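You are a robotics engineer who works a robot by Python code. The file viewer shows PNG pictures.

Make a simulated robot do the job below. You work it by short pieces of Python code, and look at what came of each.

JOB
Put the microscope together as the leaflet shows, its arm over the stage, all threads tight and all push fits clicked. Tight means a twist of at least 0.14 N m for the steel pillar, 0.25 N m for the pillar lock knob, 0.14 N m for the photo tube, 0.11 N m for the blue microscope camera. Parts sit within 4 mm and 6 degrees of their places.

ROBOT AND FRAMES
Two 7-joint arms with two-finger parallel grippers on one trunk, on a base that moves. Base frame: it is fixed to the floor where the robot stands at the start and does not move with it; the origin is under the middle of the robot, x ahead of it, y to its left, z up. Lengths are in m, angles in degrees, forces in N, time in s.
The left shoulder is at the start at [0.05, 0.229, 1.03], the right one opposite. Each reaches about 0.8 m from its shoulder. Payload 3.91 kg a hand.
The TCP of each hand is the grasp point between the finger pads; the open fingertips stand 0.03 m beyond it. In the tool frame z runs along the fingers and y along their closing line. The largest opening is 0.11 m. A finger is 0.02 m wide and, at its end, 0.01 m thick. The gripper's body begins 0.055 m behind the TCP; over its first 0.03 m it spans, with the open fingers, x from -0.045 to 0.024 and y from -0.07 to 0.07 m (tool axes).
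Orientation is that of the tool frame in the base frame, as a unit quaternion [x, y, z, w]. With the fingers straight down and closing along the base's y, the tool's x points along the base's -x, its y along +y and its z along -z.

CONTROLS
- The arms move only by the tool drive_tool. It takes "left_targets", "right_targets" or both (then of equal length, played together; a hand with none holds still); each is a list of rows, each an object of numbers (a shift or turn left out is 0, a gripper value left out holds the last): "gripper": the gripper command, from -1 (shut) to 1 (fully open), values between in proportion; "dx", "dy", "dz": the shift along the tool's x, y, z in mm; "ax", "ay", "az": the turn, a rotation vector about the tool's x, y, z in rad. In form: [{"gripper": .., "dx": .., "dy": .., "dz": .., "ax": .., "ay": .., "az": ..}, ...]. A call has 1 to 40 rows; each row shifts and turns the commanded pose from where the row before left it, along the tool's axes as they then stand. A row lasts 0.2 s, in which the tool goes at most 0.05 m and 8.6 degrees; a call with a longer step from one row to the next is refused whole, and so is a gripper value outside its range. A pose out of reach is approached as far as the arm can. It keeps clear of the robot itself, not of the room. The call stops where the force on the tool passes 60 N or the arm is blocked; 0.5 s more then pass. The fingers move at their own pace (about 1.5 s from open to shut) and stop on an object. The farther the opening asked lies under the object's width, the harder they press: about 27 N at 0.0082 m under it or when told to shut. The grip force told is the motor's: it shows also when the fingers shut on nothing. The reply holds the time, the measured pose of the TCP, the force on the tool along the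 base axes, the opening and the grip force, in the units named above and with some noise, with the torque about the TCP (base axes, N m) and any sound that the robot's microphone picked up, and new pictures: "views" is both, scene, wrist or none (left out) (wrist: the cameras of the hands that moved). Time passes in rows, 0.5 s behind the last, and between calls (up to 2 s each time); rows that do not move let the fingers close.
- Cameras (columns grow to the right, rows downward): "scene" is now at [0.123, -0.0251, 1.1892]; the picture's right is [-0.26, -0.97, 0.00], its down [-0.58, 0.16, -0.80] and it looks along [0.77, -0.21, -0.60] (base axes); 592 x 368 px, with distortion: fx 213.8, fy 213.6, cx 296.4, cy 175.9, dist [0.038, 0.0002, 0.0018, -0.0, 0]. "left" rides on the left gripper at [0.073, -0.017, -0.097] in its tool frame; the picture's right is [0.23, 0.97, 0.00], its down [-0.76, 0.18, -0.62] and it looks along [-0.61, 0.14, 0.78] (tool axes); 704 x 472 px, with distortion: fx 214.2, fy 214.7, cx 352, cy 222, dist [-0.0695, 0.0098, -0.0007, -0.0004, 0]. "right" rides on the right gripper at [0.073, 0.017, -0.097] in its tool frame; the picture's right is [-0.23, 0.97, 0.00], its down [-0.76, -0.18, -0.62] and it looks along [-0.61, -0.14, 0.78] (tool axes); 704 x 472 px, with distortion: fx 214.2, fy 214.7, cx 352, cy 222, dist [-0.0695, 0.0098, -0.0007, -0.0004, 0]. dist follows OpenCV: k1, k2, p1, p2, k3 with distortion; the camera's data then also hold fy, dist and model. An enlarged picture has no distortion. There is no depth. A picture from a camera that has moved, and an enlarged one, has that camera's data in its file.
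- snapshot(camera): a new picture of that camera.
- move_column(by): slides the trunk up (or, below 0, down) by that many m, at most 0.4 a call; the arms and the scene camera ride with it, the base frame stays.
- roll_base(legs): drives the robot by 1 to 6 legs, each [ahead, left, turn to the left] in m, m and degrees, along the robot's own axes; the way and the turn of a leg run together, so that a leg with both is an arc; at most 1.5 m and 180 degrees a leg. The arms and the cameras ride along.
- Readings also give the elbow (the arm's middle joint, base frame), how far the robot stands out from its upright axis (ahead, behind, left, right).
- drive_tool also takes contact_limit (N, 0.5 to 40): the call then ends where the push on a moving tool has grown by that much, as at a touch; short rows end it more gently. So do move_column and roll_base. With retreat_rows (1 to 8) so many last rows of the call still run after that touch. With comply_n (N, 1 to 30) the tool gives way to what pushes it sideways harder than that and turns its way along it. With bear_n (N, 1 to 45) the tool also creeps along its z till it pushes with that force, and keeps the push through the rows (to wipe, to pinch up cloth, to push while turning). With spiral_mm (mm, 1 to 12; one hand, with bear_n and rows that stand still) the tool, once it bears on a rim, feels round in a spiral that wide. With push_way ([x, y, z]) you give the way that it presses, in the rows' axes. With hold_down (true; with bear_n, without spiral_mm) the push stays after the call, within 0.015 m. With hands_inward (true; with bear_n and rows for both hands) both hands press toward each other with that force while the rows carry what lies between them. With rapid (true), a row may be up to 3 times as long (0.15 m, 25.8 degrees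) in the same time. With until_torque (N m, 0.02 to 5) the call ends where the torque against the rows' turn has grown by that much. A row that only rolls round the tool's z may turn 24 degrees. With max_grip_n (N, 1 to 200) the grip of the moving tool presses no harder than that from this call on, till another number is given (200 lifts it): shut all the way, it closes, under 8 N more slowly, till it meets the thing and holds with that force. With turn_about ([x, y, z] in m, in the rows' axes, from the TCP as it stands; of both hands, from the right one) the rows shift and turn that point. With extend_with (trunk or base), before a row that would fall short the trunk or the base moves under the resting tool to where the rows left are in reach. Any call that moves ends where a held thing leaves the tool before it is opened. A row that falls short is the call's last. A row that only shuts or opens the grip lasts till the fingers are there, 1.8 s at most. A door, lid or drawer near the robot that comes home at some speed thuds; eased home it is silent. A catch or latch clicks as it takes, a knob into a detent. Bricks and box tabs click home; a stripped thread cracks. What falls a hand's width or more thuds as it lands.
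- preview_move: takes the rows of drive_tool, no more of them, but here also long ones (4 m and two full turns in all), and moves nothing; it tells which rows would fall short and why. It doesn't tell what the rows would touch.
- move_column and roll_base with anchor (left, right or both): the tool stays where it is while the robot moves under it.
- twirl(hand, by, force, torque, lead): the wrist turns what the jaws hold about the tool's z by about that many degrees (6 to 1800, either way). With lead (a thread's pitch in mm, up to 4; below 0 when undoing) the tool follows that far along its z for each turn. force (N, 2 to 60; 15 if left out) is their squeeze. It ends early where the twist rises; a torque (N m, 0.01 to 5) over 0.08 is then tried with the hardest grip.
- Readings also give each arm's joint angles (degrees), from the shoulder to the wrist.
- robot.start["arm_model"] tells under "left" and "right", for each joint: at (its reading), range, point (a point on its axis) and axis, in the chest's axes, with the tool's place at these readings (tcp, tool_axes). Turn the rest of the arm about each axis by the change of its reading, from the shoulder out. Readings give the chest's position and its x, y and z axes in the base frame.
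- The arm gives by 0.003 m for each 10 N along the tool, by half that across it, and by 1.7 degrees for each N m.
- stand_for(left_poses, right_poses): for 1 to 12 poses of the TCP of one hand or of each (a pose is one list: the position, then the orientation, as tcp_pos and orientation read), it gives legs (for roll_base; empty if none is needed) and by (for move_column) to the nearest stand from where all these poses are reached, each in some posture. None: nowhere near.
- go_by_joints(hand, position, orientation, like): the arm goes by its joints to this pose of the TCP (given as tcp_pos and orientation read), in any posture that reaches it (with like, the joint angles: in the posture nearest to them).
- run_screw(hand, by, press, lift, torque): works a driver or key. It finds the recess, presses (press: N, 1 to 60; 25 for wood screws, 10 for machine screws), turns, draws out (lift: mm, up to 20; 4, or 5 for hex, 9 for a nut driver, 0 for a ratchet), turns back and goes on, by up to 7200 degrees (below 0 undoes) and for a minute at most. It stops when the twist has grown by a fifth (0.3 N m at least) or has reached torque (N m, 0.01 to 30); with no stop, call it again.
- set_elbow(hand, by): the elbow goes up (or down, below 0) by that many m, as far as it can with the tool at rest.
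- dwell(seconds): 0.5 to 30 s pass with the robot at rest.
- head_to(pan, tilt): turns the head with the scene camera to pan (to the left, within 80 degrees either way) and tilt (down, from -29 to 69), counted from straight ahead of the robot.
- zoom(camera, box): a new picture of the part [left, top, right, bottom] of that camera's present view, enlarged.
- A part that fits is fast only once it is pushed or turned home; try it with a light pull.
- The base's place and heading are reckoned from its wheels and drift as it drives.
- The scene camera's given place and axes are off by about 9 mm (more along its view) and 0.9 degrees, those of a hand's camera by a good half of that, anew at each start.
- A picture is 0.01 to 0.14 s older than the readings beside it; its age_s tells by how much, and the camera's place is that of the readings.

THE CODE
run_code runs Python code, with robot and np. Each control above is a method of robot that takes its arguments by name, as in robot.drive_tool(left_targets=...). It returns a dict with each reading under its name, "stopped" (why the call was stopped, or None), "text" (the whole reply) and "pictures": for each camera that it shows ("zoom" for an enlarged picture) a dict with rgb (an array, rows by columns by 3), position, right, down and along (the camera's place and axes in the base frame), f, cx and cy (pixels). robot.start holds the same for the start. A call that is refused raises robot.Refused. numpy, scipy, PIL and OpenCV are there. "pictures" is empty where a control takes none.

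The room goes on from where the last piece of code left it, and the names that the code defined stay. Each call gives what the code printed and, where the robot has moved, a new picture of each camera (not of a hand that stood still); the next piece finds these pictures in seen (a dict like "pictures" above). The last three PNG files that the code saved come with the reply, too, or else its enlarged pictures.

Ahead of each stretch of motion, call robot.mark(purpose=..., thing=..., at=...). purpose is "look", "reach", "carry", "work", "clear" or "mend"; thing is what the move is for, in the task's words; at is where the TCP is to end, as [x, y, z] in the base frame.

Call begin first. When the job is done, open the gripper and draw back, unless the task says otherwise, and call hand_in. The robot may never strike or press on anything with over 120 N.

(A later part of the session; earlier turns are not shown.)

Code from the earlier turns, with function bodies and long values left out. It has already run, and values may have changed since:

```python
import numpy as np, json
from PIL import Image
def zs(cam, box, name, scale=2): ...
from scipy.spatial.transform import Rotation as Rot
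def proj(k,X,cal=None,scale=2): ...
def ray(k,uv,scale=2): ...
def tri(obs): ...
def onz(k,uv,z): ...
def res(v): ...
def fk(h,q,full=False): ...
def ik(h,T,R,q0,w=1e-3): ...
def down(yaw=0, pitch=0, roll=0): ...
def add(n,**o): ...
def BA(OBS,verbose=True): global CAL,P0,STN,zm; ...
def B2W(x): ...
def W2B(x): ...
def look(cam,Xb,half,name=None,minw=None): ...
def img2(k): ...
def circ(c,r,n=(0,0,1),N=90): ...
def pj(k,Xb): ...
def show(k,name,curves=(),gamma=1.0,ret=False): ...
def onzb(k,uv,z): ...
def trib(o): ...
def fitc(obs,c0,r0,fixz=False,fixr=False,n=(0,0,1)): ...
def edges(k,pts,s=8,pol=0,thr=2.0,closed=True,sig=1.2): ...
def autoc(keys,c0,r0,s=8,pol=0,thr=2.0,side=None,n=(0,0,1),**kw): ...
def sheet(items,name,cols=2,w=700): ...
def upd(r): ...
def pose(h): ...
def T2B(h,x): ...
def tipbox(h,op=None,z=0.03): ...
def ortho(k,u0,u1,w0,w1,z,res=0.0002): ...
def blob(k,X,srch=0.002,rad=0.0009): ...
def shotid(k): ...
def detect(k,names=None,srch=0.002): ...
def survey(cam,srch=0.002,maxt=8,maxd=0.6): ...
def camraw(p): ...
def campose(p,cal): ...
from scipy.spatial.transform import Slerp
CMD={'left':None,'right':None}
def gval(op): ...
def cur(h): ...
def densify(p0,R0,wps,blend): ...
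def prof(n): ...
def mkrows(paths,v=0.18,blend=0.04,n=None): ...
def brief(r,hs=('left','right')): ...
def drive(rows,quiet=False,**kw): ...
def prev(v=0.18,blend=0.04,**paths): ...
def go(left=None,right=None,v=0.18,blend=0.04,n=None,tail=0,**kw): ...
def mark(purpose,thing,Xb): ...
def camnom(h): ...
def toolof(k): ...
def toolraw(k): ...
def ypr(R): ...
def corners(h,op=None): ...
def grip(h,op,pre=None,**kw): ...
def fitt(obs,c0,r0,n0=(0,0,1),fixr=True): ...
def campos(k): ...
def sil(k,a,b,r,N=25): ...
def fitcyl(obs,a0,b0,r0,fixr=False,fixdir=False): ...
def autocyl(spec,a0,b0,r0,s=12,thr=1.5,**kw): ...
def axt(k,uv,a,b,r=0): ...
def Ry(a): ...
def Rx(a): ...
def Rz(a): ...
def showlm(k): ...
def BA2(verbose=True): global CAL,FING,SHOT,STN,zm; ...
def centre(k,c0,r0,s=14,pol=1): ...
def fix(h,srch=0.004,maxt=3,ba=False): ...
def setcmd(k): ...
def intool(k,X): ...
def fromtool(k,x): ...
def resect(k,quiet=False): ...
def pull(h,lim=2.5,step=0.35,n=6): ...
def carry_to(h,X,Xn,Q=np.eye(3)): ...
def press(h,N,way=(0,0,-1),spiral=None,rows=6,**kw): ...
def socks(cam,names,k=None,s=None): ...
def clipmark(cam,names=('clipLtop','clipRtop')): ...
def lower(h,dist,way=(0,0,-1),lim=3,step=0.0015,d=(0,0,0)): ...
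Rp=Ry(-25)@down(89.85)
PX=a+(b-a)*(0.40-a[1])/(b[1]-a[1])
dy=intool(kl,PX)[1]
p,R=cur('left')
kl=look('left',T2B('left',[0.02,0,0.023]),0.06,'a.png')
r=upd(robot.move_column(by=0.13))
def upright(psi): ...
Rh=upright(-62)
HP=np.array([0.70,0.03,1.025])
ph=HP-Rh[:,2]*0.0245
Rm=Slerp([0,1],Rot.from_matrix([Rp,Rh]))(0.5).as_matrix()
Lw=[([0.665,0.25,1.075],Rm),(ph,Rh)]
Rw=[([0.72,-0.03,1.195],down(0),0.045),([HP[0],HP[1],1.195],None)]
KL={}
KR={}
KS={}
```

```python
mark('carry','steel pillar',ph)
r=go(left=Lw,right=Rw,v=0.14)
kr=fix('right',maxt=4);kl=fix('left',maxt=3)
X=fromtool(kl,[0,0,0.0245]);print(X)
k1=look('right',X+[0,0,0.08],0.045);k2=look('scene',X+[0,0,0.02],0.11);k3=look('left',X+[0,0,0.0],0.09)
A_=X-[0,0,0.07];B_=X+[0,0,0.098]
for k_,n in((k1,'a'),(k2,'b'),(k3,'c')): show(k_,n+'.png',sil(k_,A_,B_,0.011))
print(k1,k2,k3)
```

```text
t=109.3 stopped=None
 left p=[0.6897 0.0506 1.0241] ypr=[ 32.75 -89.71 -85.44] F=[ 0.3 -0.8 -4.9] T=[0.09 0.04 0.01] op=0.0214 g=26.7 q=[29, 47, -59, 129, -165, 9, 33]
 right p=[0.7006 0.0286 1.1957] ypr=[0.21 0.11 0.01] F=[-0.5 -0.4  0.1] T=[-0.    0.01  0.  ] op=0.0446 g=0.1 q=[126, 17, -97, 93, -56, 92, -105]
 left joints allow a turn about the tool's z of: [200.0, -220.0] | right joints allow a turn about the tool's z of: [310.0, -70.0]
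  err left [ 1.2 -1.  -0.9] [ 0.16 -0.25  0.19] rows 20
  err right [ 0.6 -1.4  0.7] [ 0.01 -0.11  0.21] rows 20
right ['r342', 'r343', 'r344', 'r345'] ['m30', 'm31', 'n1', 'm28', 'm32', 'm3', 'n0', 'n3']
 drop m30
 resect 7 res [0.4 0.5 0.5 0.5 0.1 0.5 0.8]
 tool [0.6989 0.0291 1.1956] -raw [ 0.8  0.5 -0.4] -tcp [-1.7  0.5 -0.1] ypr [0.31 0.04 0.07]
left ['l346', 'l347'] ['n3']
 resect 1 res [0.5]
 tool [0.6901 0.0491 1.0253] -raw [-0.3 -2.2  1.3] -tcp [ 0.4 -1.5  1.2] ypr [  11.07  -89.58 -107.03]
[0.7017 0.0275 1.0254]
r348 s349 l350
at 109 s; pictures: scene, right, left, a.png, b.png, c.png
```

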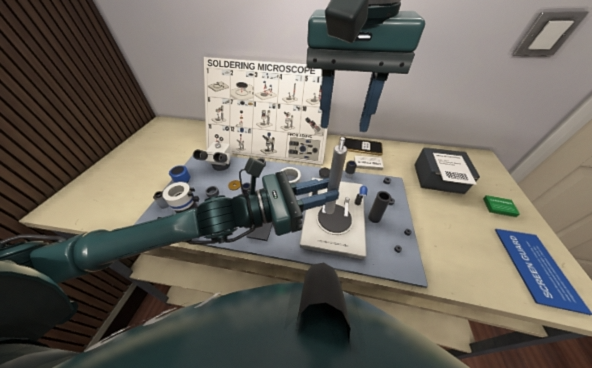

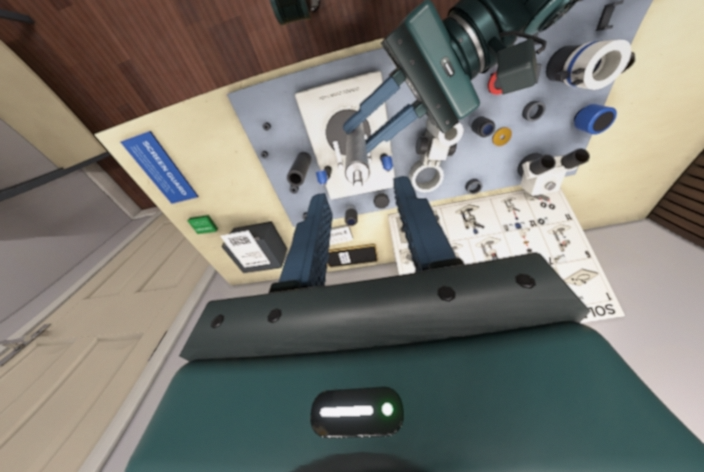

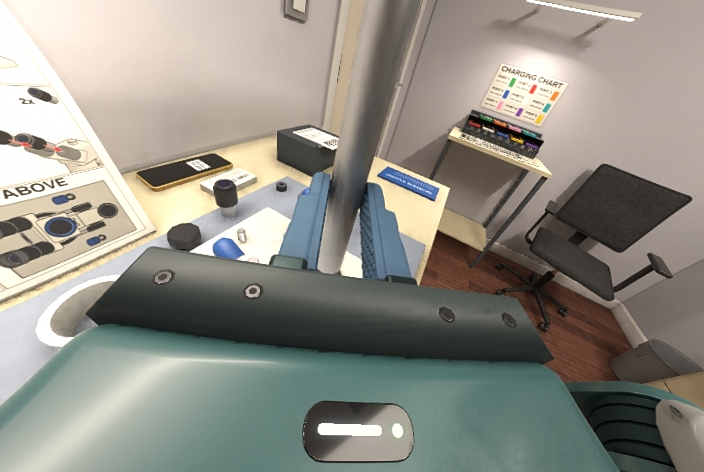

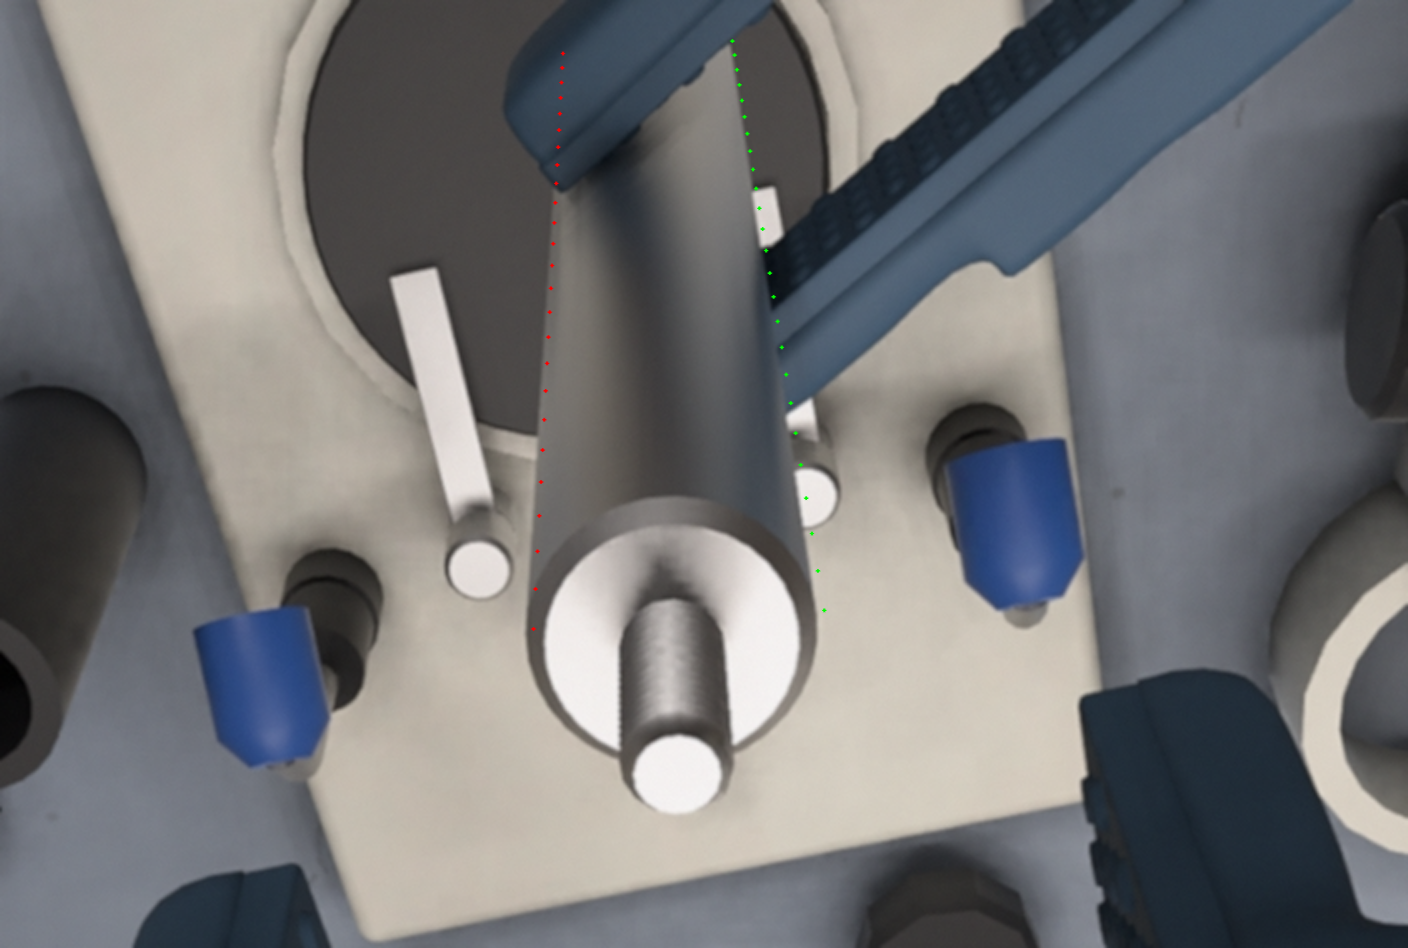

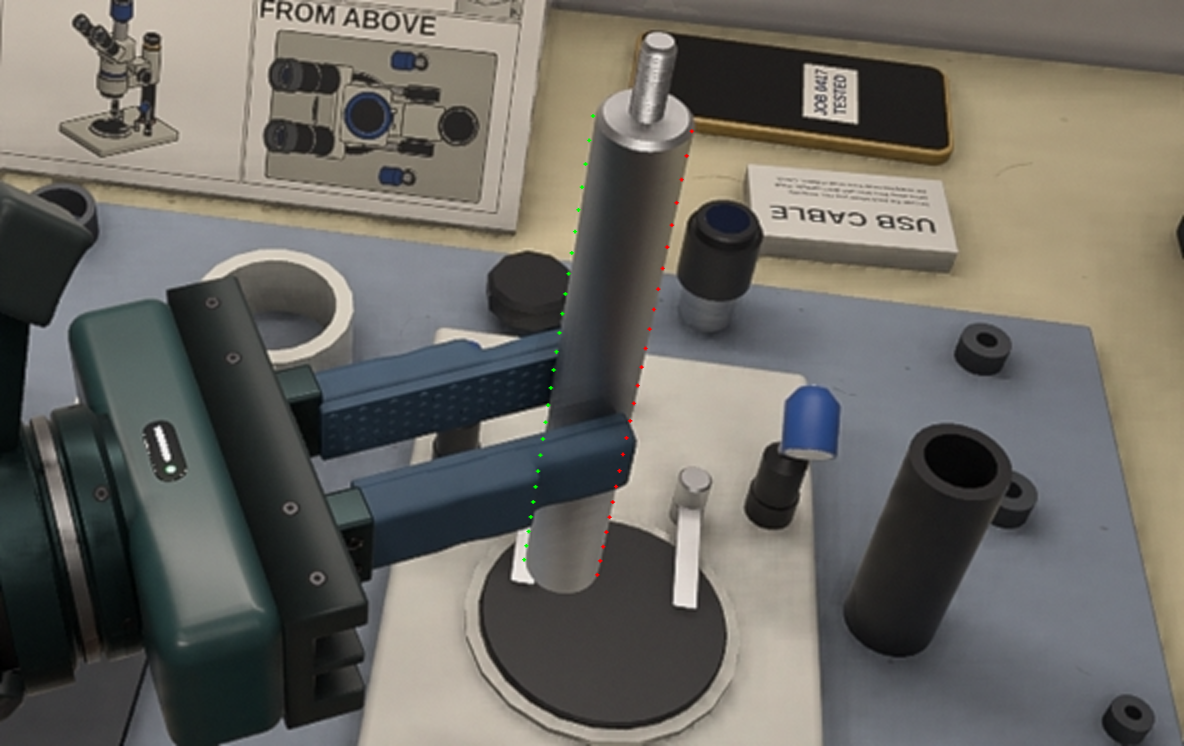

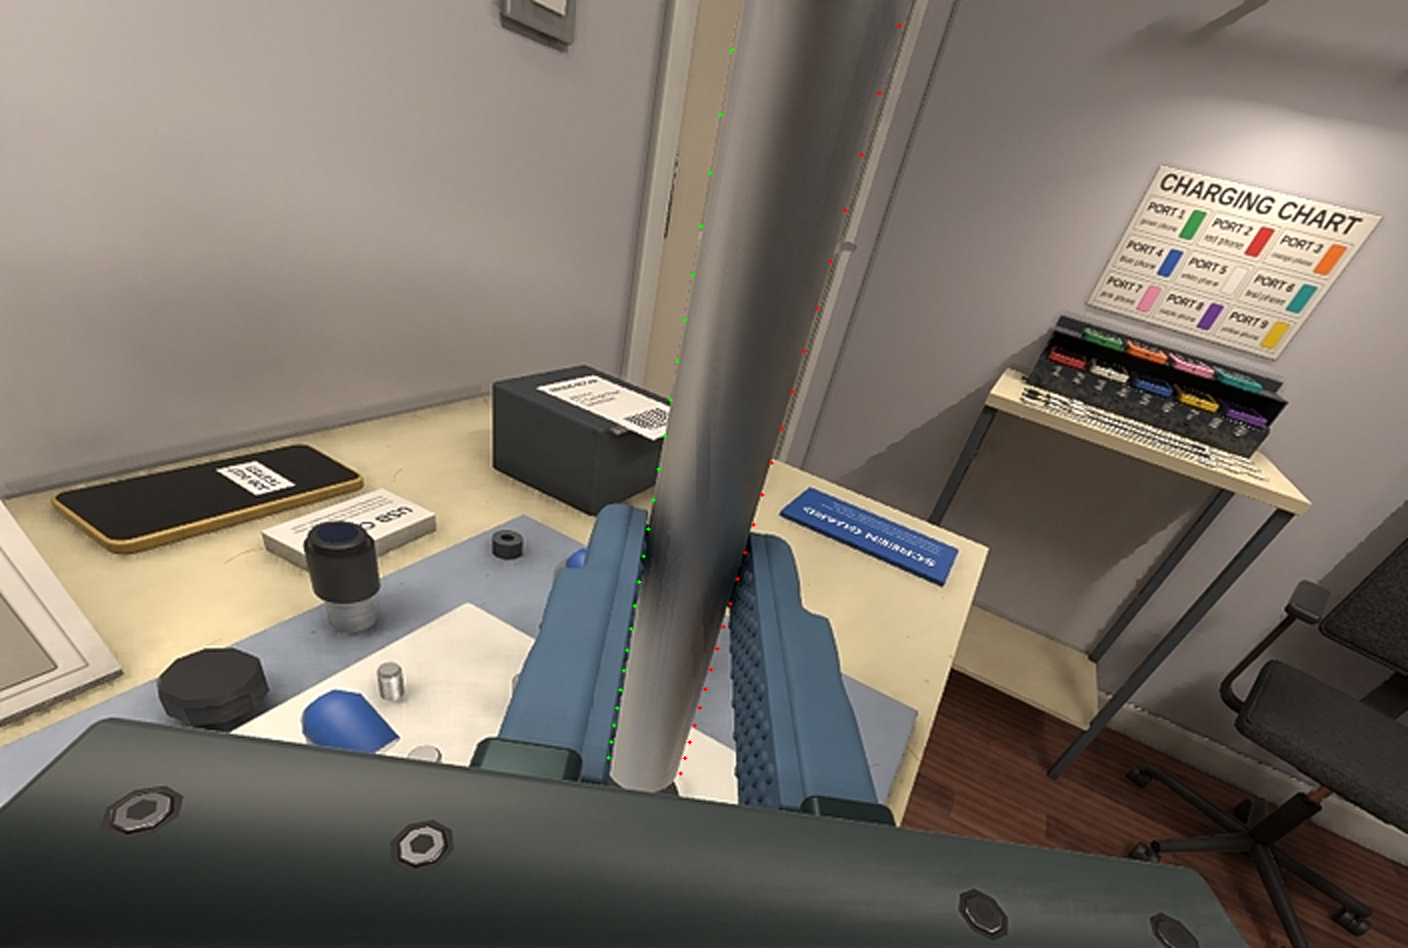

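```python
add('studtop',l350=(389,667));add('clipRtop',r348=(479,569),s349=(695,479));resect(k3);resect(k1);resect(k2)
a,b,r_,e=autocyl({k1:(.55,.95),k2:(0.55,.95),k3:(.5,.85)},A_,B_,0.011,s=14);ax=(b-a)/np.linalg.norm(b-a);print(a,b,r_,e,np.degrees(ax[:2]))
ct_,rt_,e=fitc({k1:[(545,645),(672,527),(800,640),(585,558),(765,560),(570,715),(775,712)],k2:[(603,112),(645,143),(686,122)]},b,0.0098);print(ct_,rt_,e)
tip,e=trib({k1:(677,773),k2:(658,41)});print(tip,e)
SH=a+ax*((ct_-a)@ax)
def align(R,z):
    z=np.asarray(z)/np.linalg.norm(z);v=np.cross(R[:,2],z);s=np.linalg.norm(v)
    return R if s<1e-9 else Rot.from_rotvec(v/s*np.arctan2(s,R[:,2]@z)).as_matrix()@R
Rg=align(down(0),-ax);pgr=SH-ax*0.011
setcmd(k1)
mark('reach','steel pillar',pgr)
r=go(right=[(pgr+ax*0.05,Rg,0.036),(pgr+ax*0.004,Rg)],v=0.09,blend=0.015)
kr=fix('right',maxt=3)
k1=look('right',SH-[0,0,0.015],0.035);k2=look('scene',SH-[0,0,0.05],0.08)
for k_,n in((k1,'a'),(k2,'b')): show(k_,n+'.png',sil(k_,a,SH,0.011)+[circ(SH,rt_,ax)])
print(intool(kr,SH),intool(kr,a))
```

```text
resect 2 res [0.7 0.5]
 resect 8 res [0.5 0.5 0.4 0.5 0.1 0.5 0.8 0.6]
 resect 1 res [0.]
[0.7028 0.0273 0.9554] [0.7013 0.0269 1.1234] 0.010941374229986684 0.0753651736915108 [-0.5029 -0.1211]
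[0.7016 0.027  1.1251] 0.009482928309014357 0.1585526045218972
[0.7008 0.0271 1.1459] [0.0001 0.0001]
 tool [0.699  0.0292 1.1957] -raw [ 0.8  0.5 -0.4] -tcp [-1.7  0.6 -0. ] ypr [0.31 0.04 0.07]
t=111.1 stopped=None
 right p=[0.7027 0.0279 1.1192] ypr=[-0.13  0.73 -0.25] F=[ 0.2  0.6 -0.4] T=[ 0.02 -0.   -0.02] op=0.0352 g=0.1 q=[120, 18, -103, 100, -62, 83, -102]
 right joints allow a turn about the tool's z of: [310.0, -70.0]
  err right [1.3 0.9 1.1] [-0.37 -0.22 -0.13] rows 7
right ['r351', 'r352', 'r353'] ['m15', 'n0', 'm23', 'm31', 'm28', 'm32', 'n1']
 resect 7 res [0.1 0.6 0.1 0.3 0.6 0.3 0.4]
 tool [0.703  0.0281 1.1186] -raw [1.1 0.2 0.4] -tcp [ 0.3  0.2 -0.6] ypr [-0.14  0.43 -0.35]
[ 0.0016 -0.0012 -0.0065] [0.0014 0.0002 0.1632]
at 111 s; pictures: scene, right, left, a.png, b.png
```

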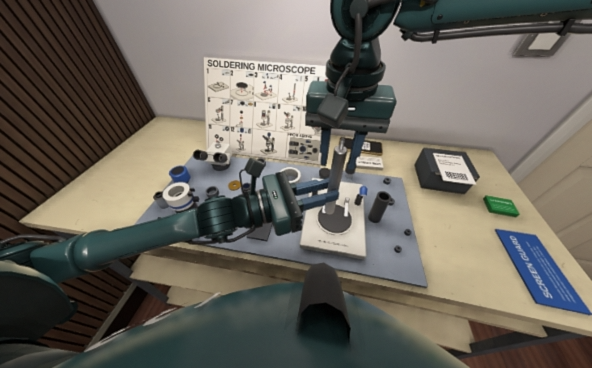

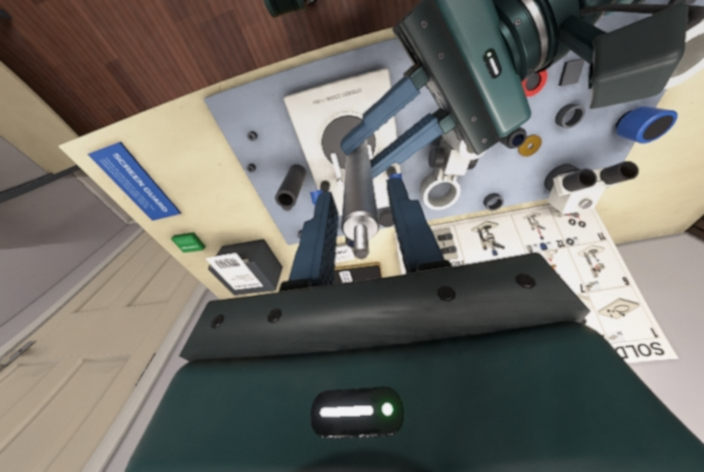

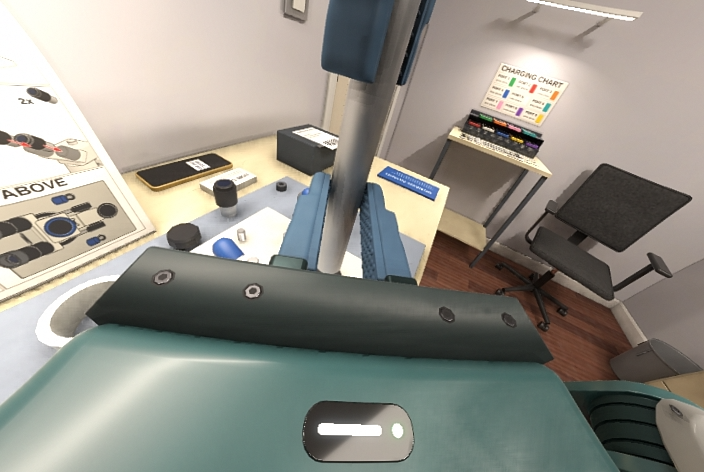

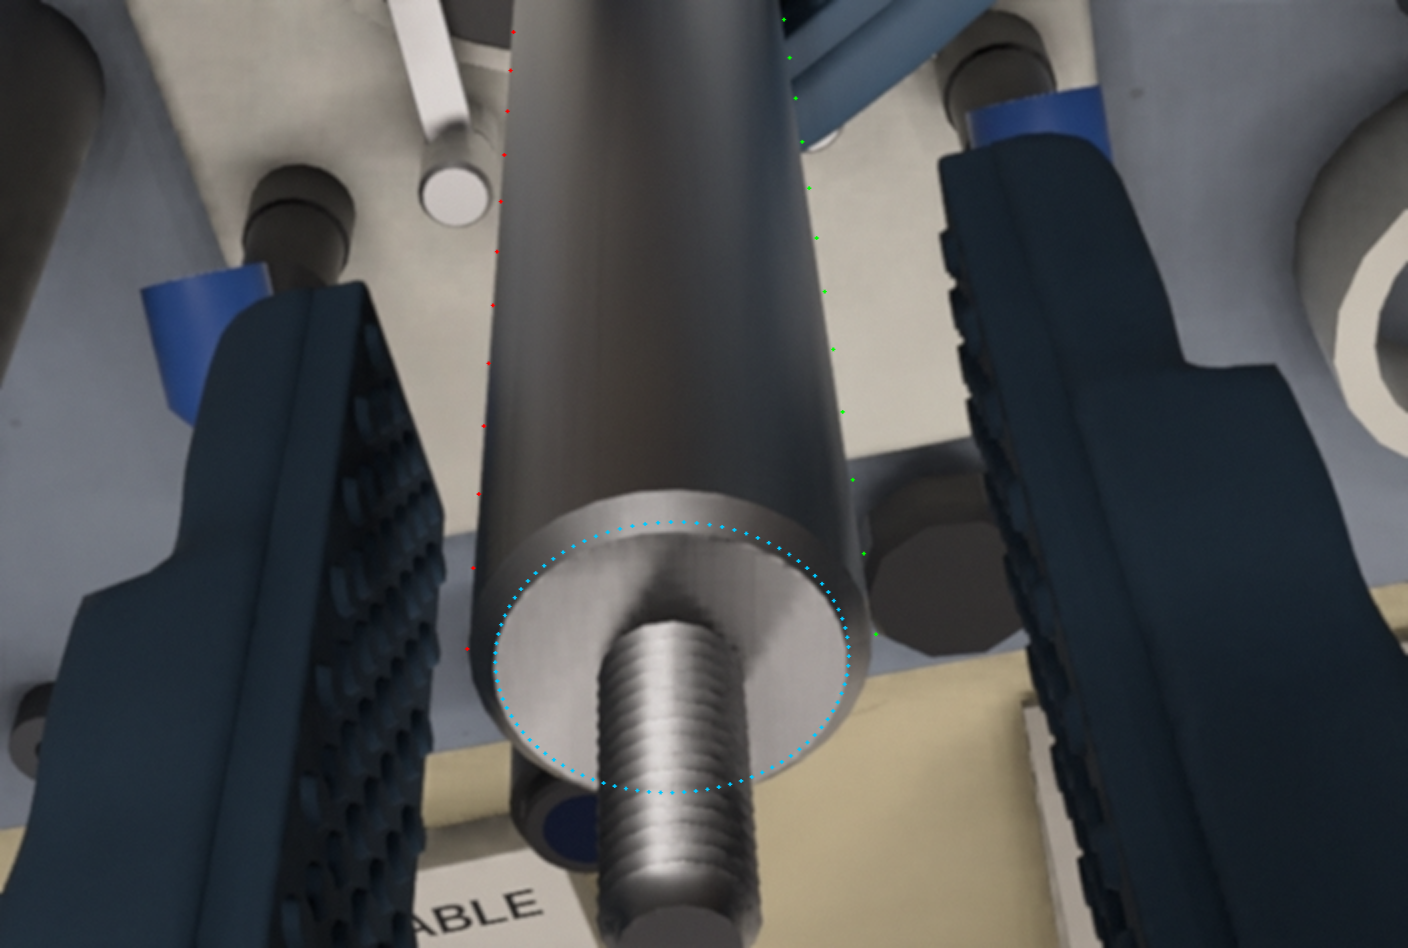

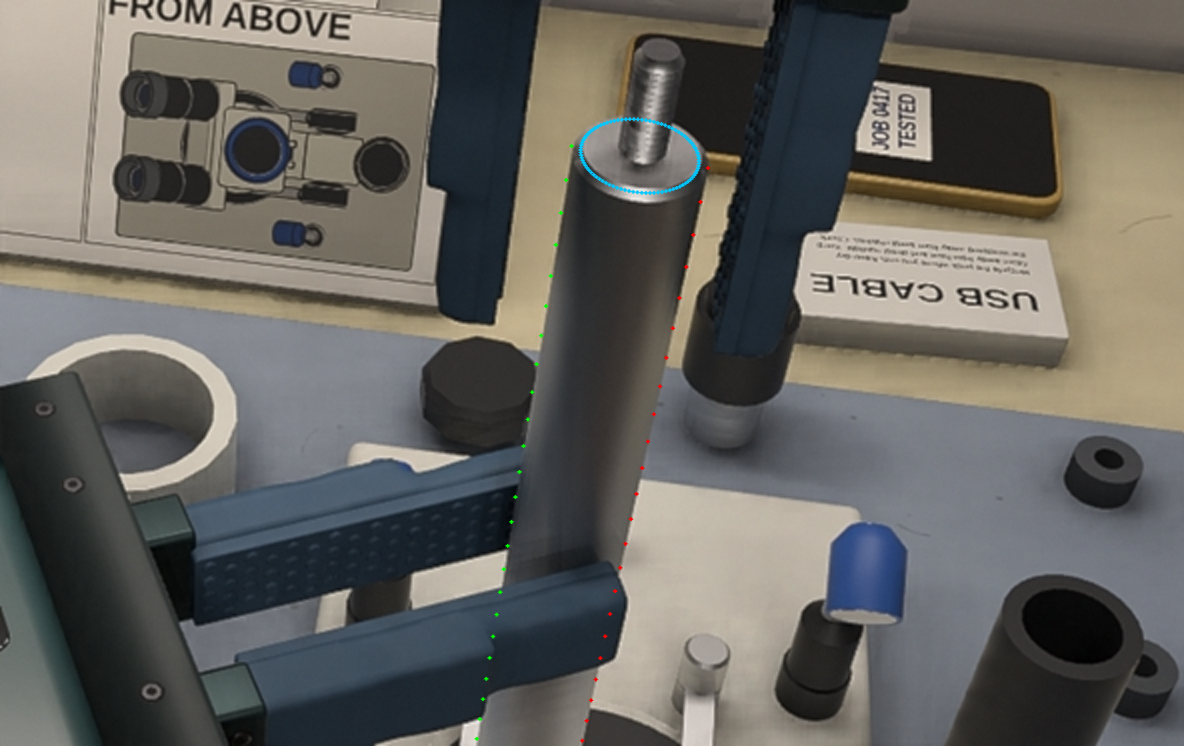

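```python
k3=look('left',X+[0,0,0.03],0.06);fix('left',maxt=2)
ct_,rt_,e=fitc({k1:[(497,665),(675,531),(848,660),(560,567),(790,565),(540,750),(810,745)],k2:[(582,152),(640,190),(700,162),(610,124)]},SH,0.0095,n=ax);print(ct_,rt_,e)
a,b,r_,e=autocyl({k1:(.65,.98),k2:(0.55,.9),k3:(.5,.75)},a,SH,0.01095,s=10,fixr=True);ax=(b-a)/np.linalg.norm(b-a);print(a,b,r_,e,np.degrees(ax[:2]))
print(intool(kr,ct_),intool(kr,b),intool(kr,a))
setcmd(kr);p,R=cur('right');t=intool(kr,ct_)
Rg=align(R,-ax)
pn=p+R@np.array([t[0],t[1],0.0])
r=go(right=[(pn,Rg)],n=1)
kr=fix('right',maxt=3);print(intool(kr,ct_),intool(kr,ct_-ax*0.17))
```

```text
left ['l357', 'l358'] ['n3']
 resect 1 res [0.5]
 tool [0.6899 0.0491 1.0254] -raw [-0.3 -2.2  1.3] -tcp [ 0.3 -1.5  1.1] ypr [  17.59  -89.59 -100.47]
[0.7028 0.0267 1.1239] 0.009465616072323308 0.16013786935686816
[0.7019 0.0272 0.9554] [0.7015 0.0268 1.1251] 0.010949681630593877 0.06242044060091219 [-0.147 -0.146]
[ 0.0001 -0.0014 -0.0054] [ 0.0014 -0.0013 -0.0065] [0.0023 0.0001 0.1632]
 tool [0.703  0.0281 1.1186] -raw [1.1 0.2 0.4] -tcp [ 0.3  0.2 -0.6] ypr [-0.14  0.43 -0.35]
t=111.7 stopped=None
 right p=[0.7023 0.0253 1.1178] ypr=[-0.13  0.51  0.53] F=[-0.2  0.5  0.7] T=[-0.04 -0.02 -0.01] op=0.0352 g=0.1 q=[120, 18, -103, 101, -63, 82, -102]
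 right joints allow a turn about the tool's z of: [310.0, -70.0]
  err right [-0.5 -1.3 -0.8] [ 0.38 -0.36  0.01] rows 1
right ['r359', 'r360', 'r361'] ['m15', 'n0', 'm23', 'm31', 'm28', 'm32', 'n1']
 resect 7 res [0.5 0.3 0.  0.2 0.5 0.1 0.5]
 tool [0.7028 0.0262 1.1181] -raw [ 1.1  0.9 -0.8] -tcp [0.4 0.9 0.3] ypr [-0.17  0.33  0.41]
[-0.0001  0.0005 -0.0059] [ 0.0004 -0.0003  0.1641]
at 112 s; pictures: scene, 594_zoom.png, 595_zoom.png, 596_zoom.png
```

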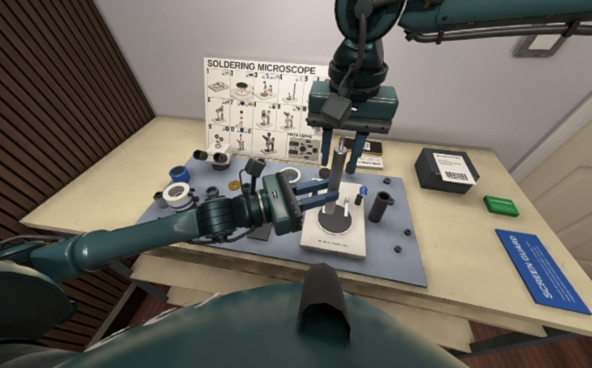

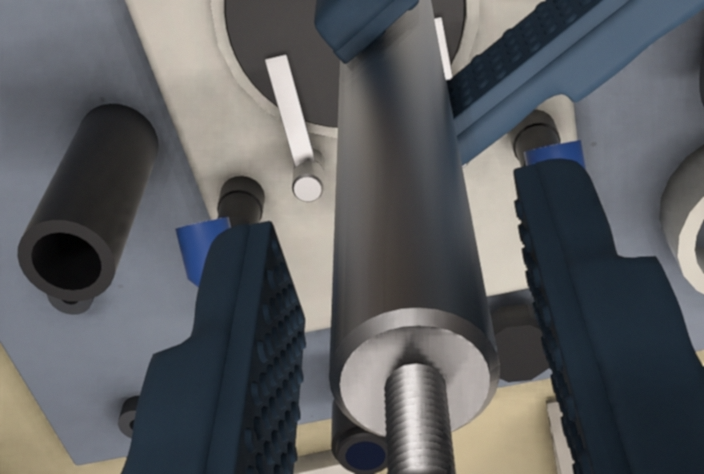

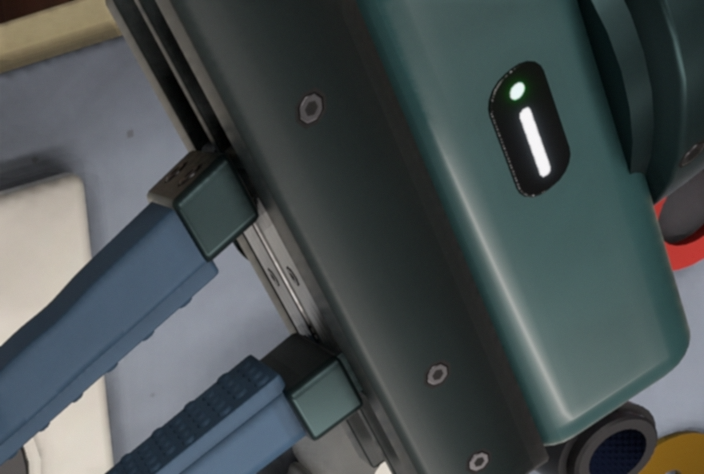

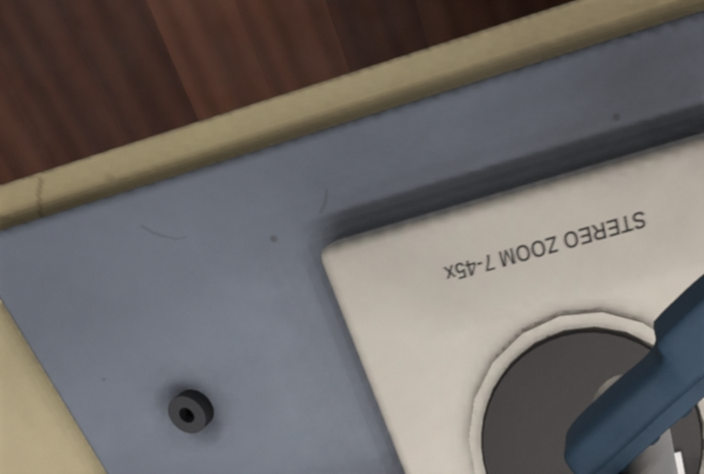

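```python
import inspect
print(pose('left'),pose('right'),CMD)
```

```text
(array([0.6895, 0.0506, 1.0242]), array([[-0.0067, -0.8828,  0.4697],
       [-0.0048, -0.4697, -0.8828],
       [ 1.    , -0.0082, -0.0011]])) (array([0.7023, 0.0253, 1.1178]), array([[-1.    ,  0.0022,  0.0089],
       [ 0.0023,  1.    ,  0.0092],
       [-0.0089,  0.0092, -0.9999]])) {'left': (array([0.6899, 0.0491, 1.0254]), array([[-0.0068, -0.8825,  0.4703],
       [-0.0022, -0.4703, -0.8825],
       [ 1.    , -0.007 ,  0.0013]])), 'right': (array([0.7028, 0.0262, 1.1181]), array([[-1.    ,  0.0029,  0.0057],
       [ 0.003 ,  1.    ,  0.0071],
       [-0.0057,  0.0071, -1.    ]]))}
at 112 s; pictures: none, as the robot has not moved
```

```python
k=look('scene',np.array([0.7025,0.027,1.05]),0.14,'a.png')
for c,nm in (('right','b.png'),('left','c.png')):
    Image.fromarray(robot.snapshot(camera=c)['pictures'][c]['rgb']).resize((1408,944),Image.LANCZOS).save(nm)
```

```text
at 112 s; pictures: a.png, b.png, c.png
```

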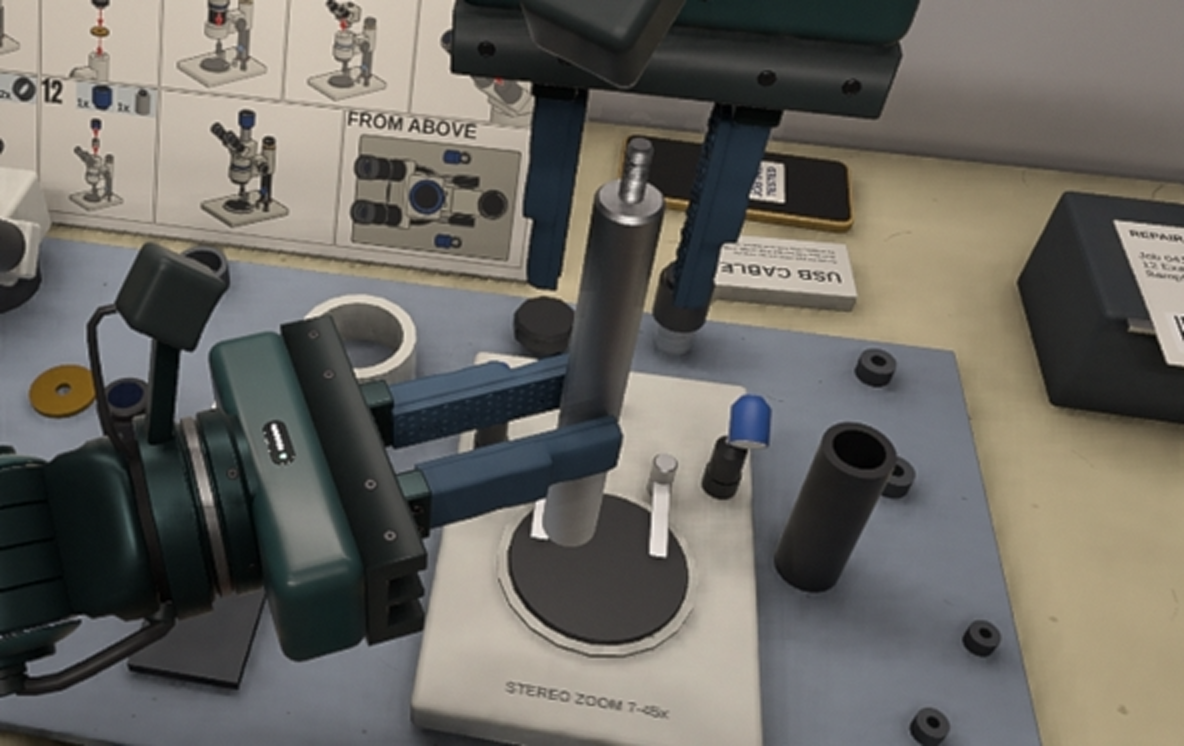

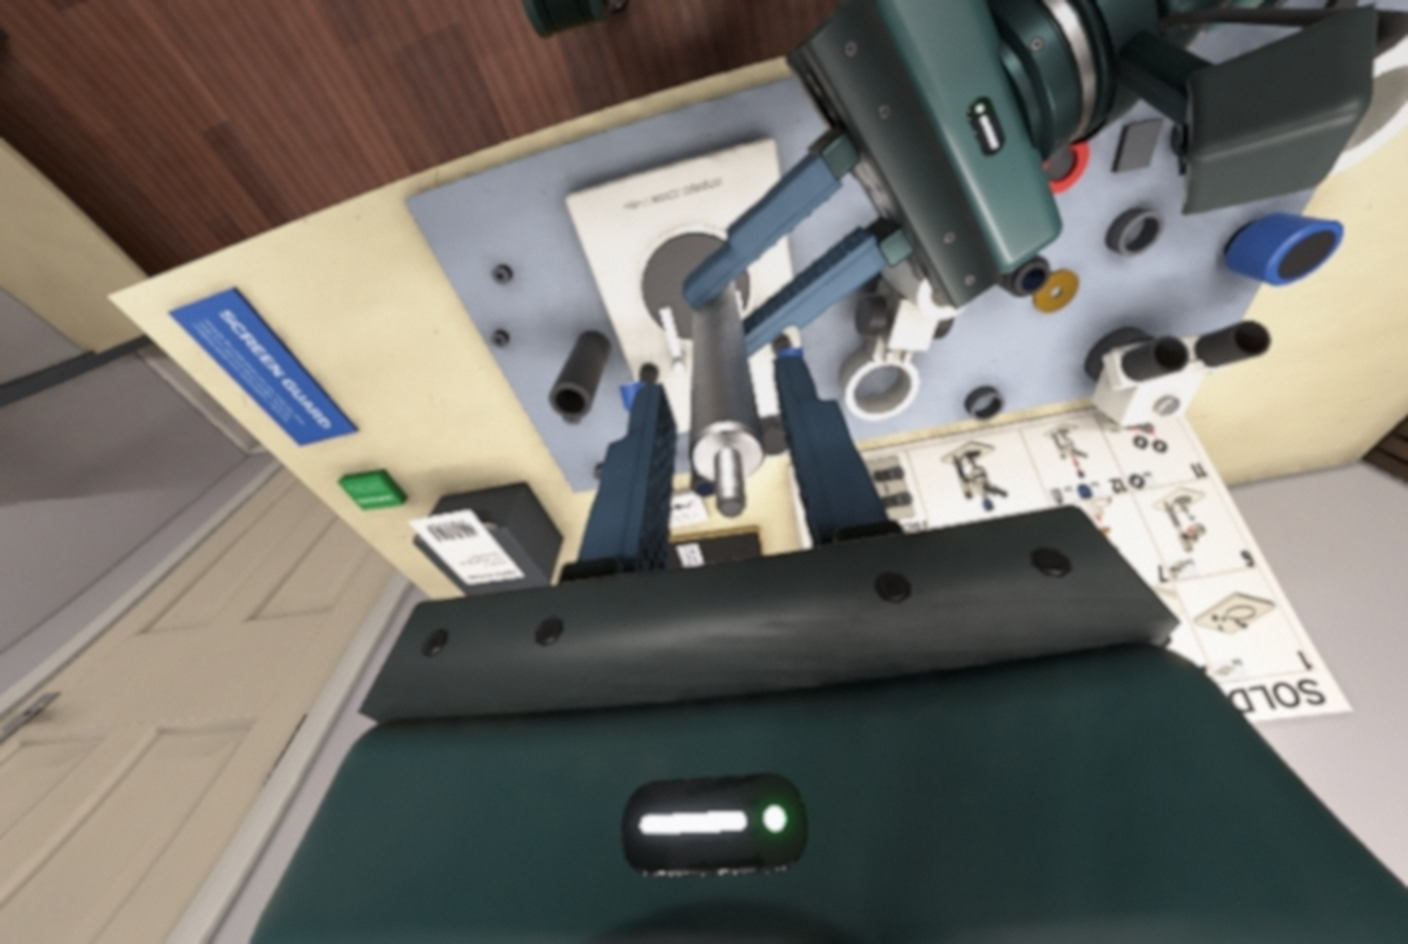

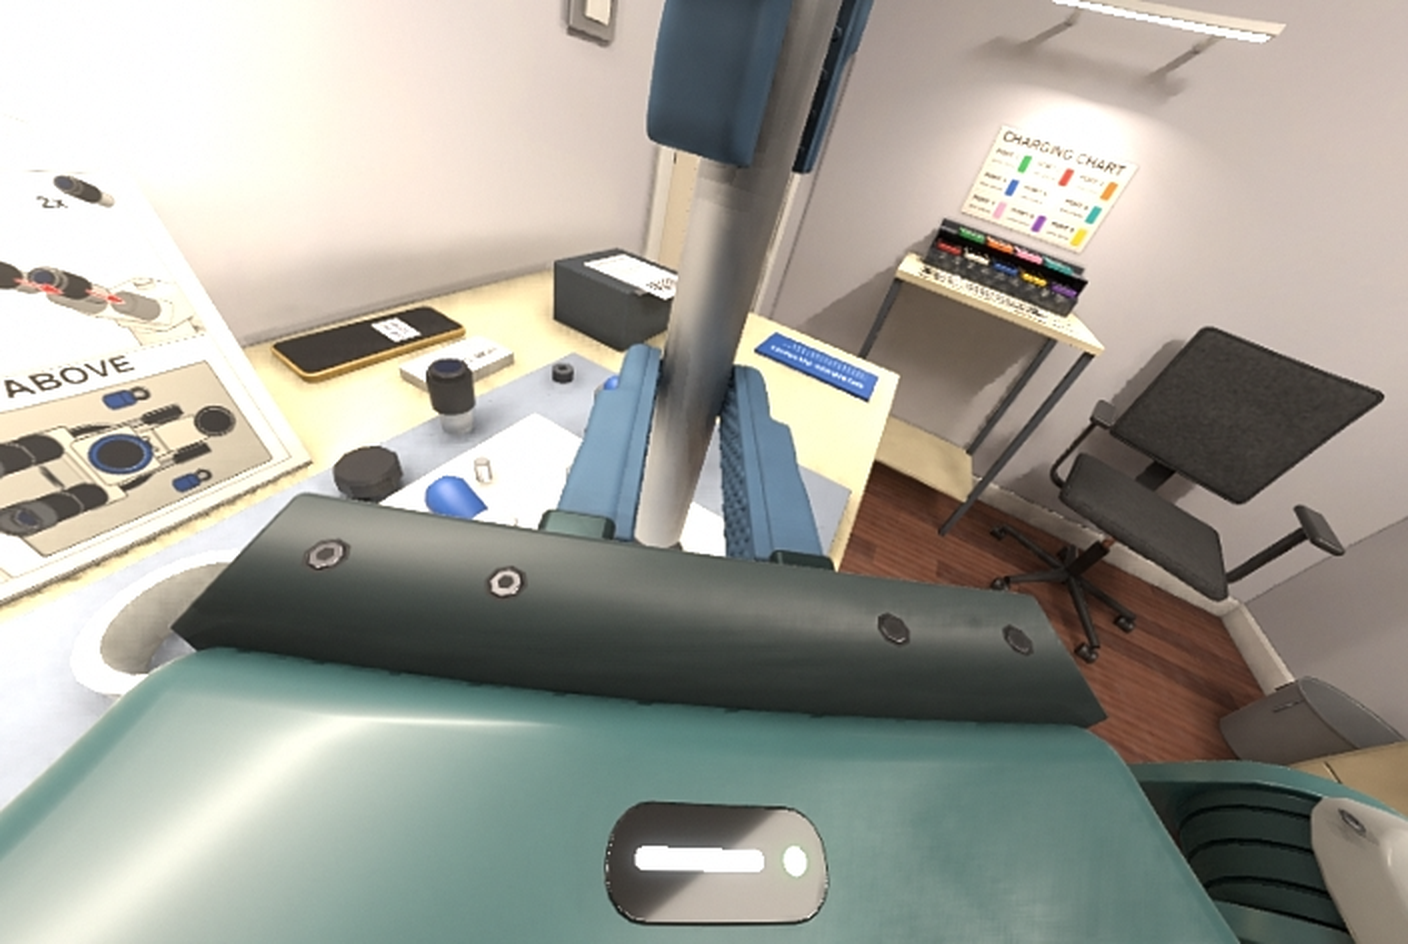

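```python
mark('reach','steel pillar',pose('right')[0])
r=grip('right',0.0,max_grip_n=200);brief(r,('left',))
prev(left=[(cur('left')[0]-0.06*cur('left')[1][:,2],None,0.05)])
```

```text
t=112.7 stopped=None
 right p=[0.7026 0.0254 1.1176] ypr=[-0.13  0.51  0.53] F=[-0.1  0.3  0. ] T=[0.   0.   0.05] op=0.0215 g=26.9 q=[120, 18, -103, 101, -63, 82, -102]
 left_mean force: [-0.07, -0.03, -4.74] | right_mean force: [-0.3, -0.02, 0.16] | right joints allow a turn about the tool's z of: [310.0, -70.0]
t=112.7 stopped=None
 left p=[0.6895 0.0505 1.0242] ypr=[ 44.57 -89.56 -73.49] F=[-0.8  0.1 -4.9] T=[ 0.18  0.07 -0.01] op=0.0214 g=27.7 q=[29, 47, -60, 129, -165, 9, 33]
 left_mean force: [-0.07, -0.03, -4.74] | right_mean force: [-0.3, -0.02, 0.16] | right joints allow a turn about the tool's z of: [310.0, -70.0]
2 every row is in reach
at 113 s; pictures: scene, right, left
```

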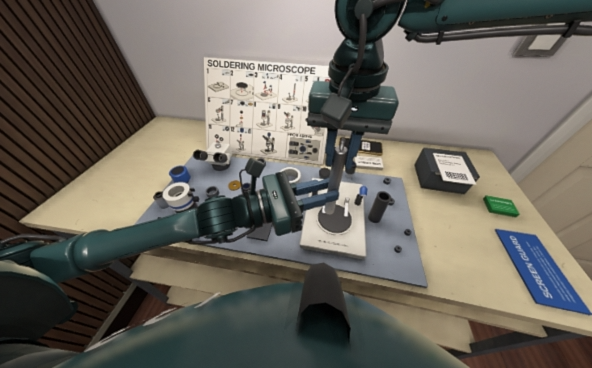

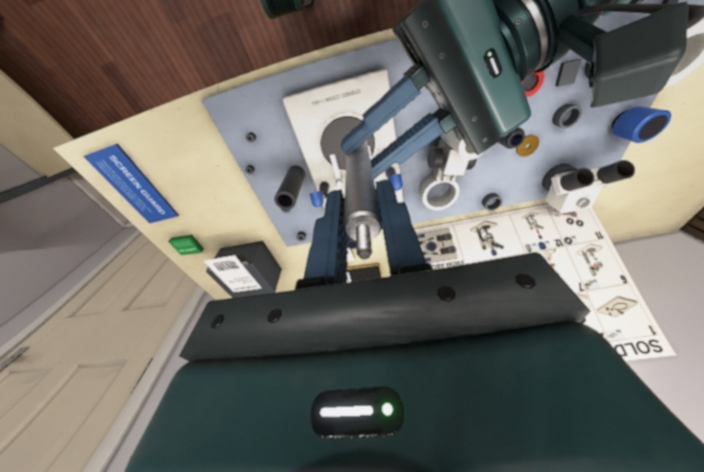

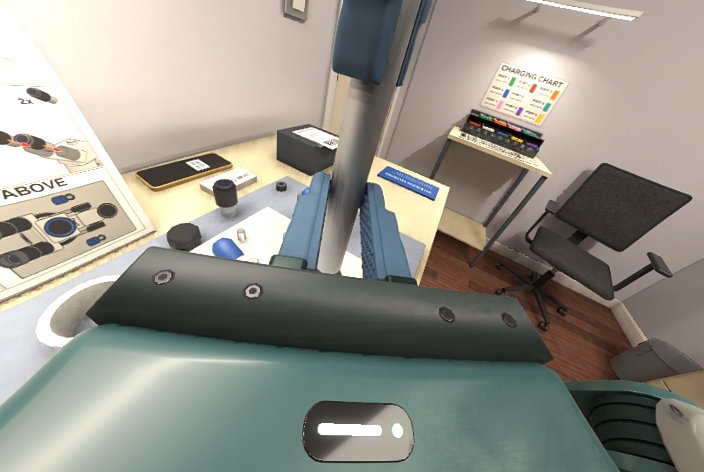

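```python
pl0,Rl0=cur('left')
Rring=down(-15,45)
Lw=[(pl0-0.055*Rl0[:,2],None),(np.array([0.665,0.20,1.02]),down(-35,62)),(np.array([0.672,0.287,0.955]),Rring)]
prev(left=Lw)
pr0,Rr0=cur('right')
Rw=[(np.array([0.825,0.010,1.112]),down(0)),(np.array([0.8379,0.0082,0.8978+0.164+0.012]),down(0))]
prev(right=Rw)
show('l125','a.png');show(KL['wash'],'b.png')
k=look('right',np.array([0.706,0.283,0.87]),0.03,'c.png')
```

```text
34 left hand would fall short: row 22, 23, 24, 25, 26, 27, 28, 29 (row 22: joint 4 at its end (1 is at the shoulder); short by 0.004 m and 7.0 degrees; the last pose is in reach with the trunk moved by 0.05 m; with extend_with the robot looks for a place from which the rows are in reach)
8 every row is in reach
at 113 s; pictures: scene, a.png, b.png, c.png
```

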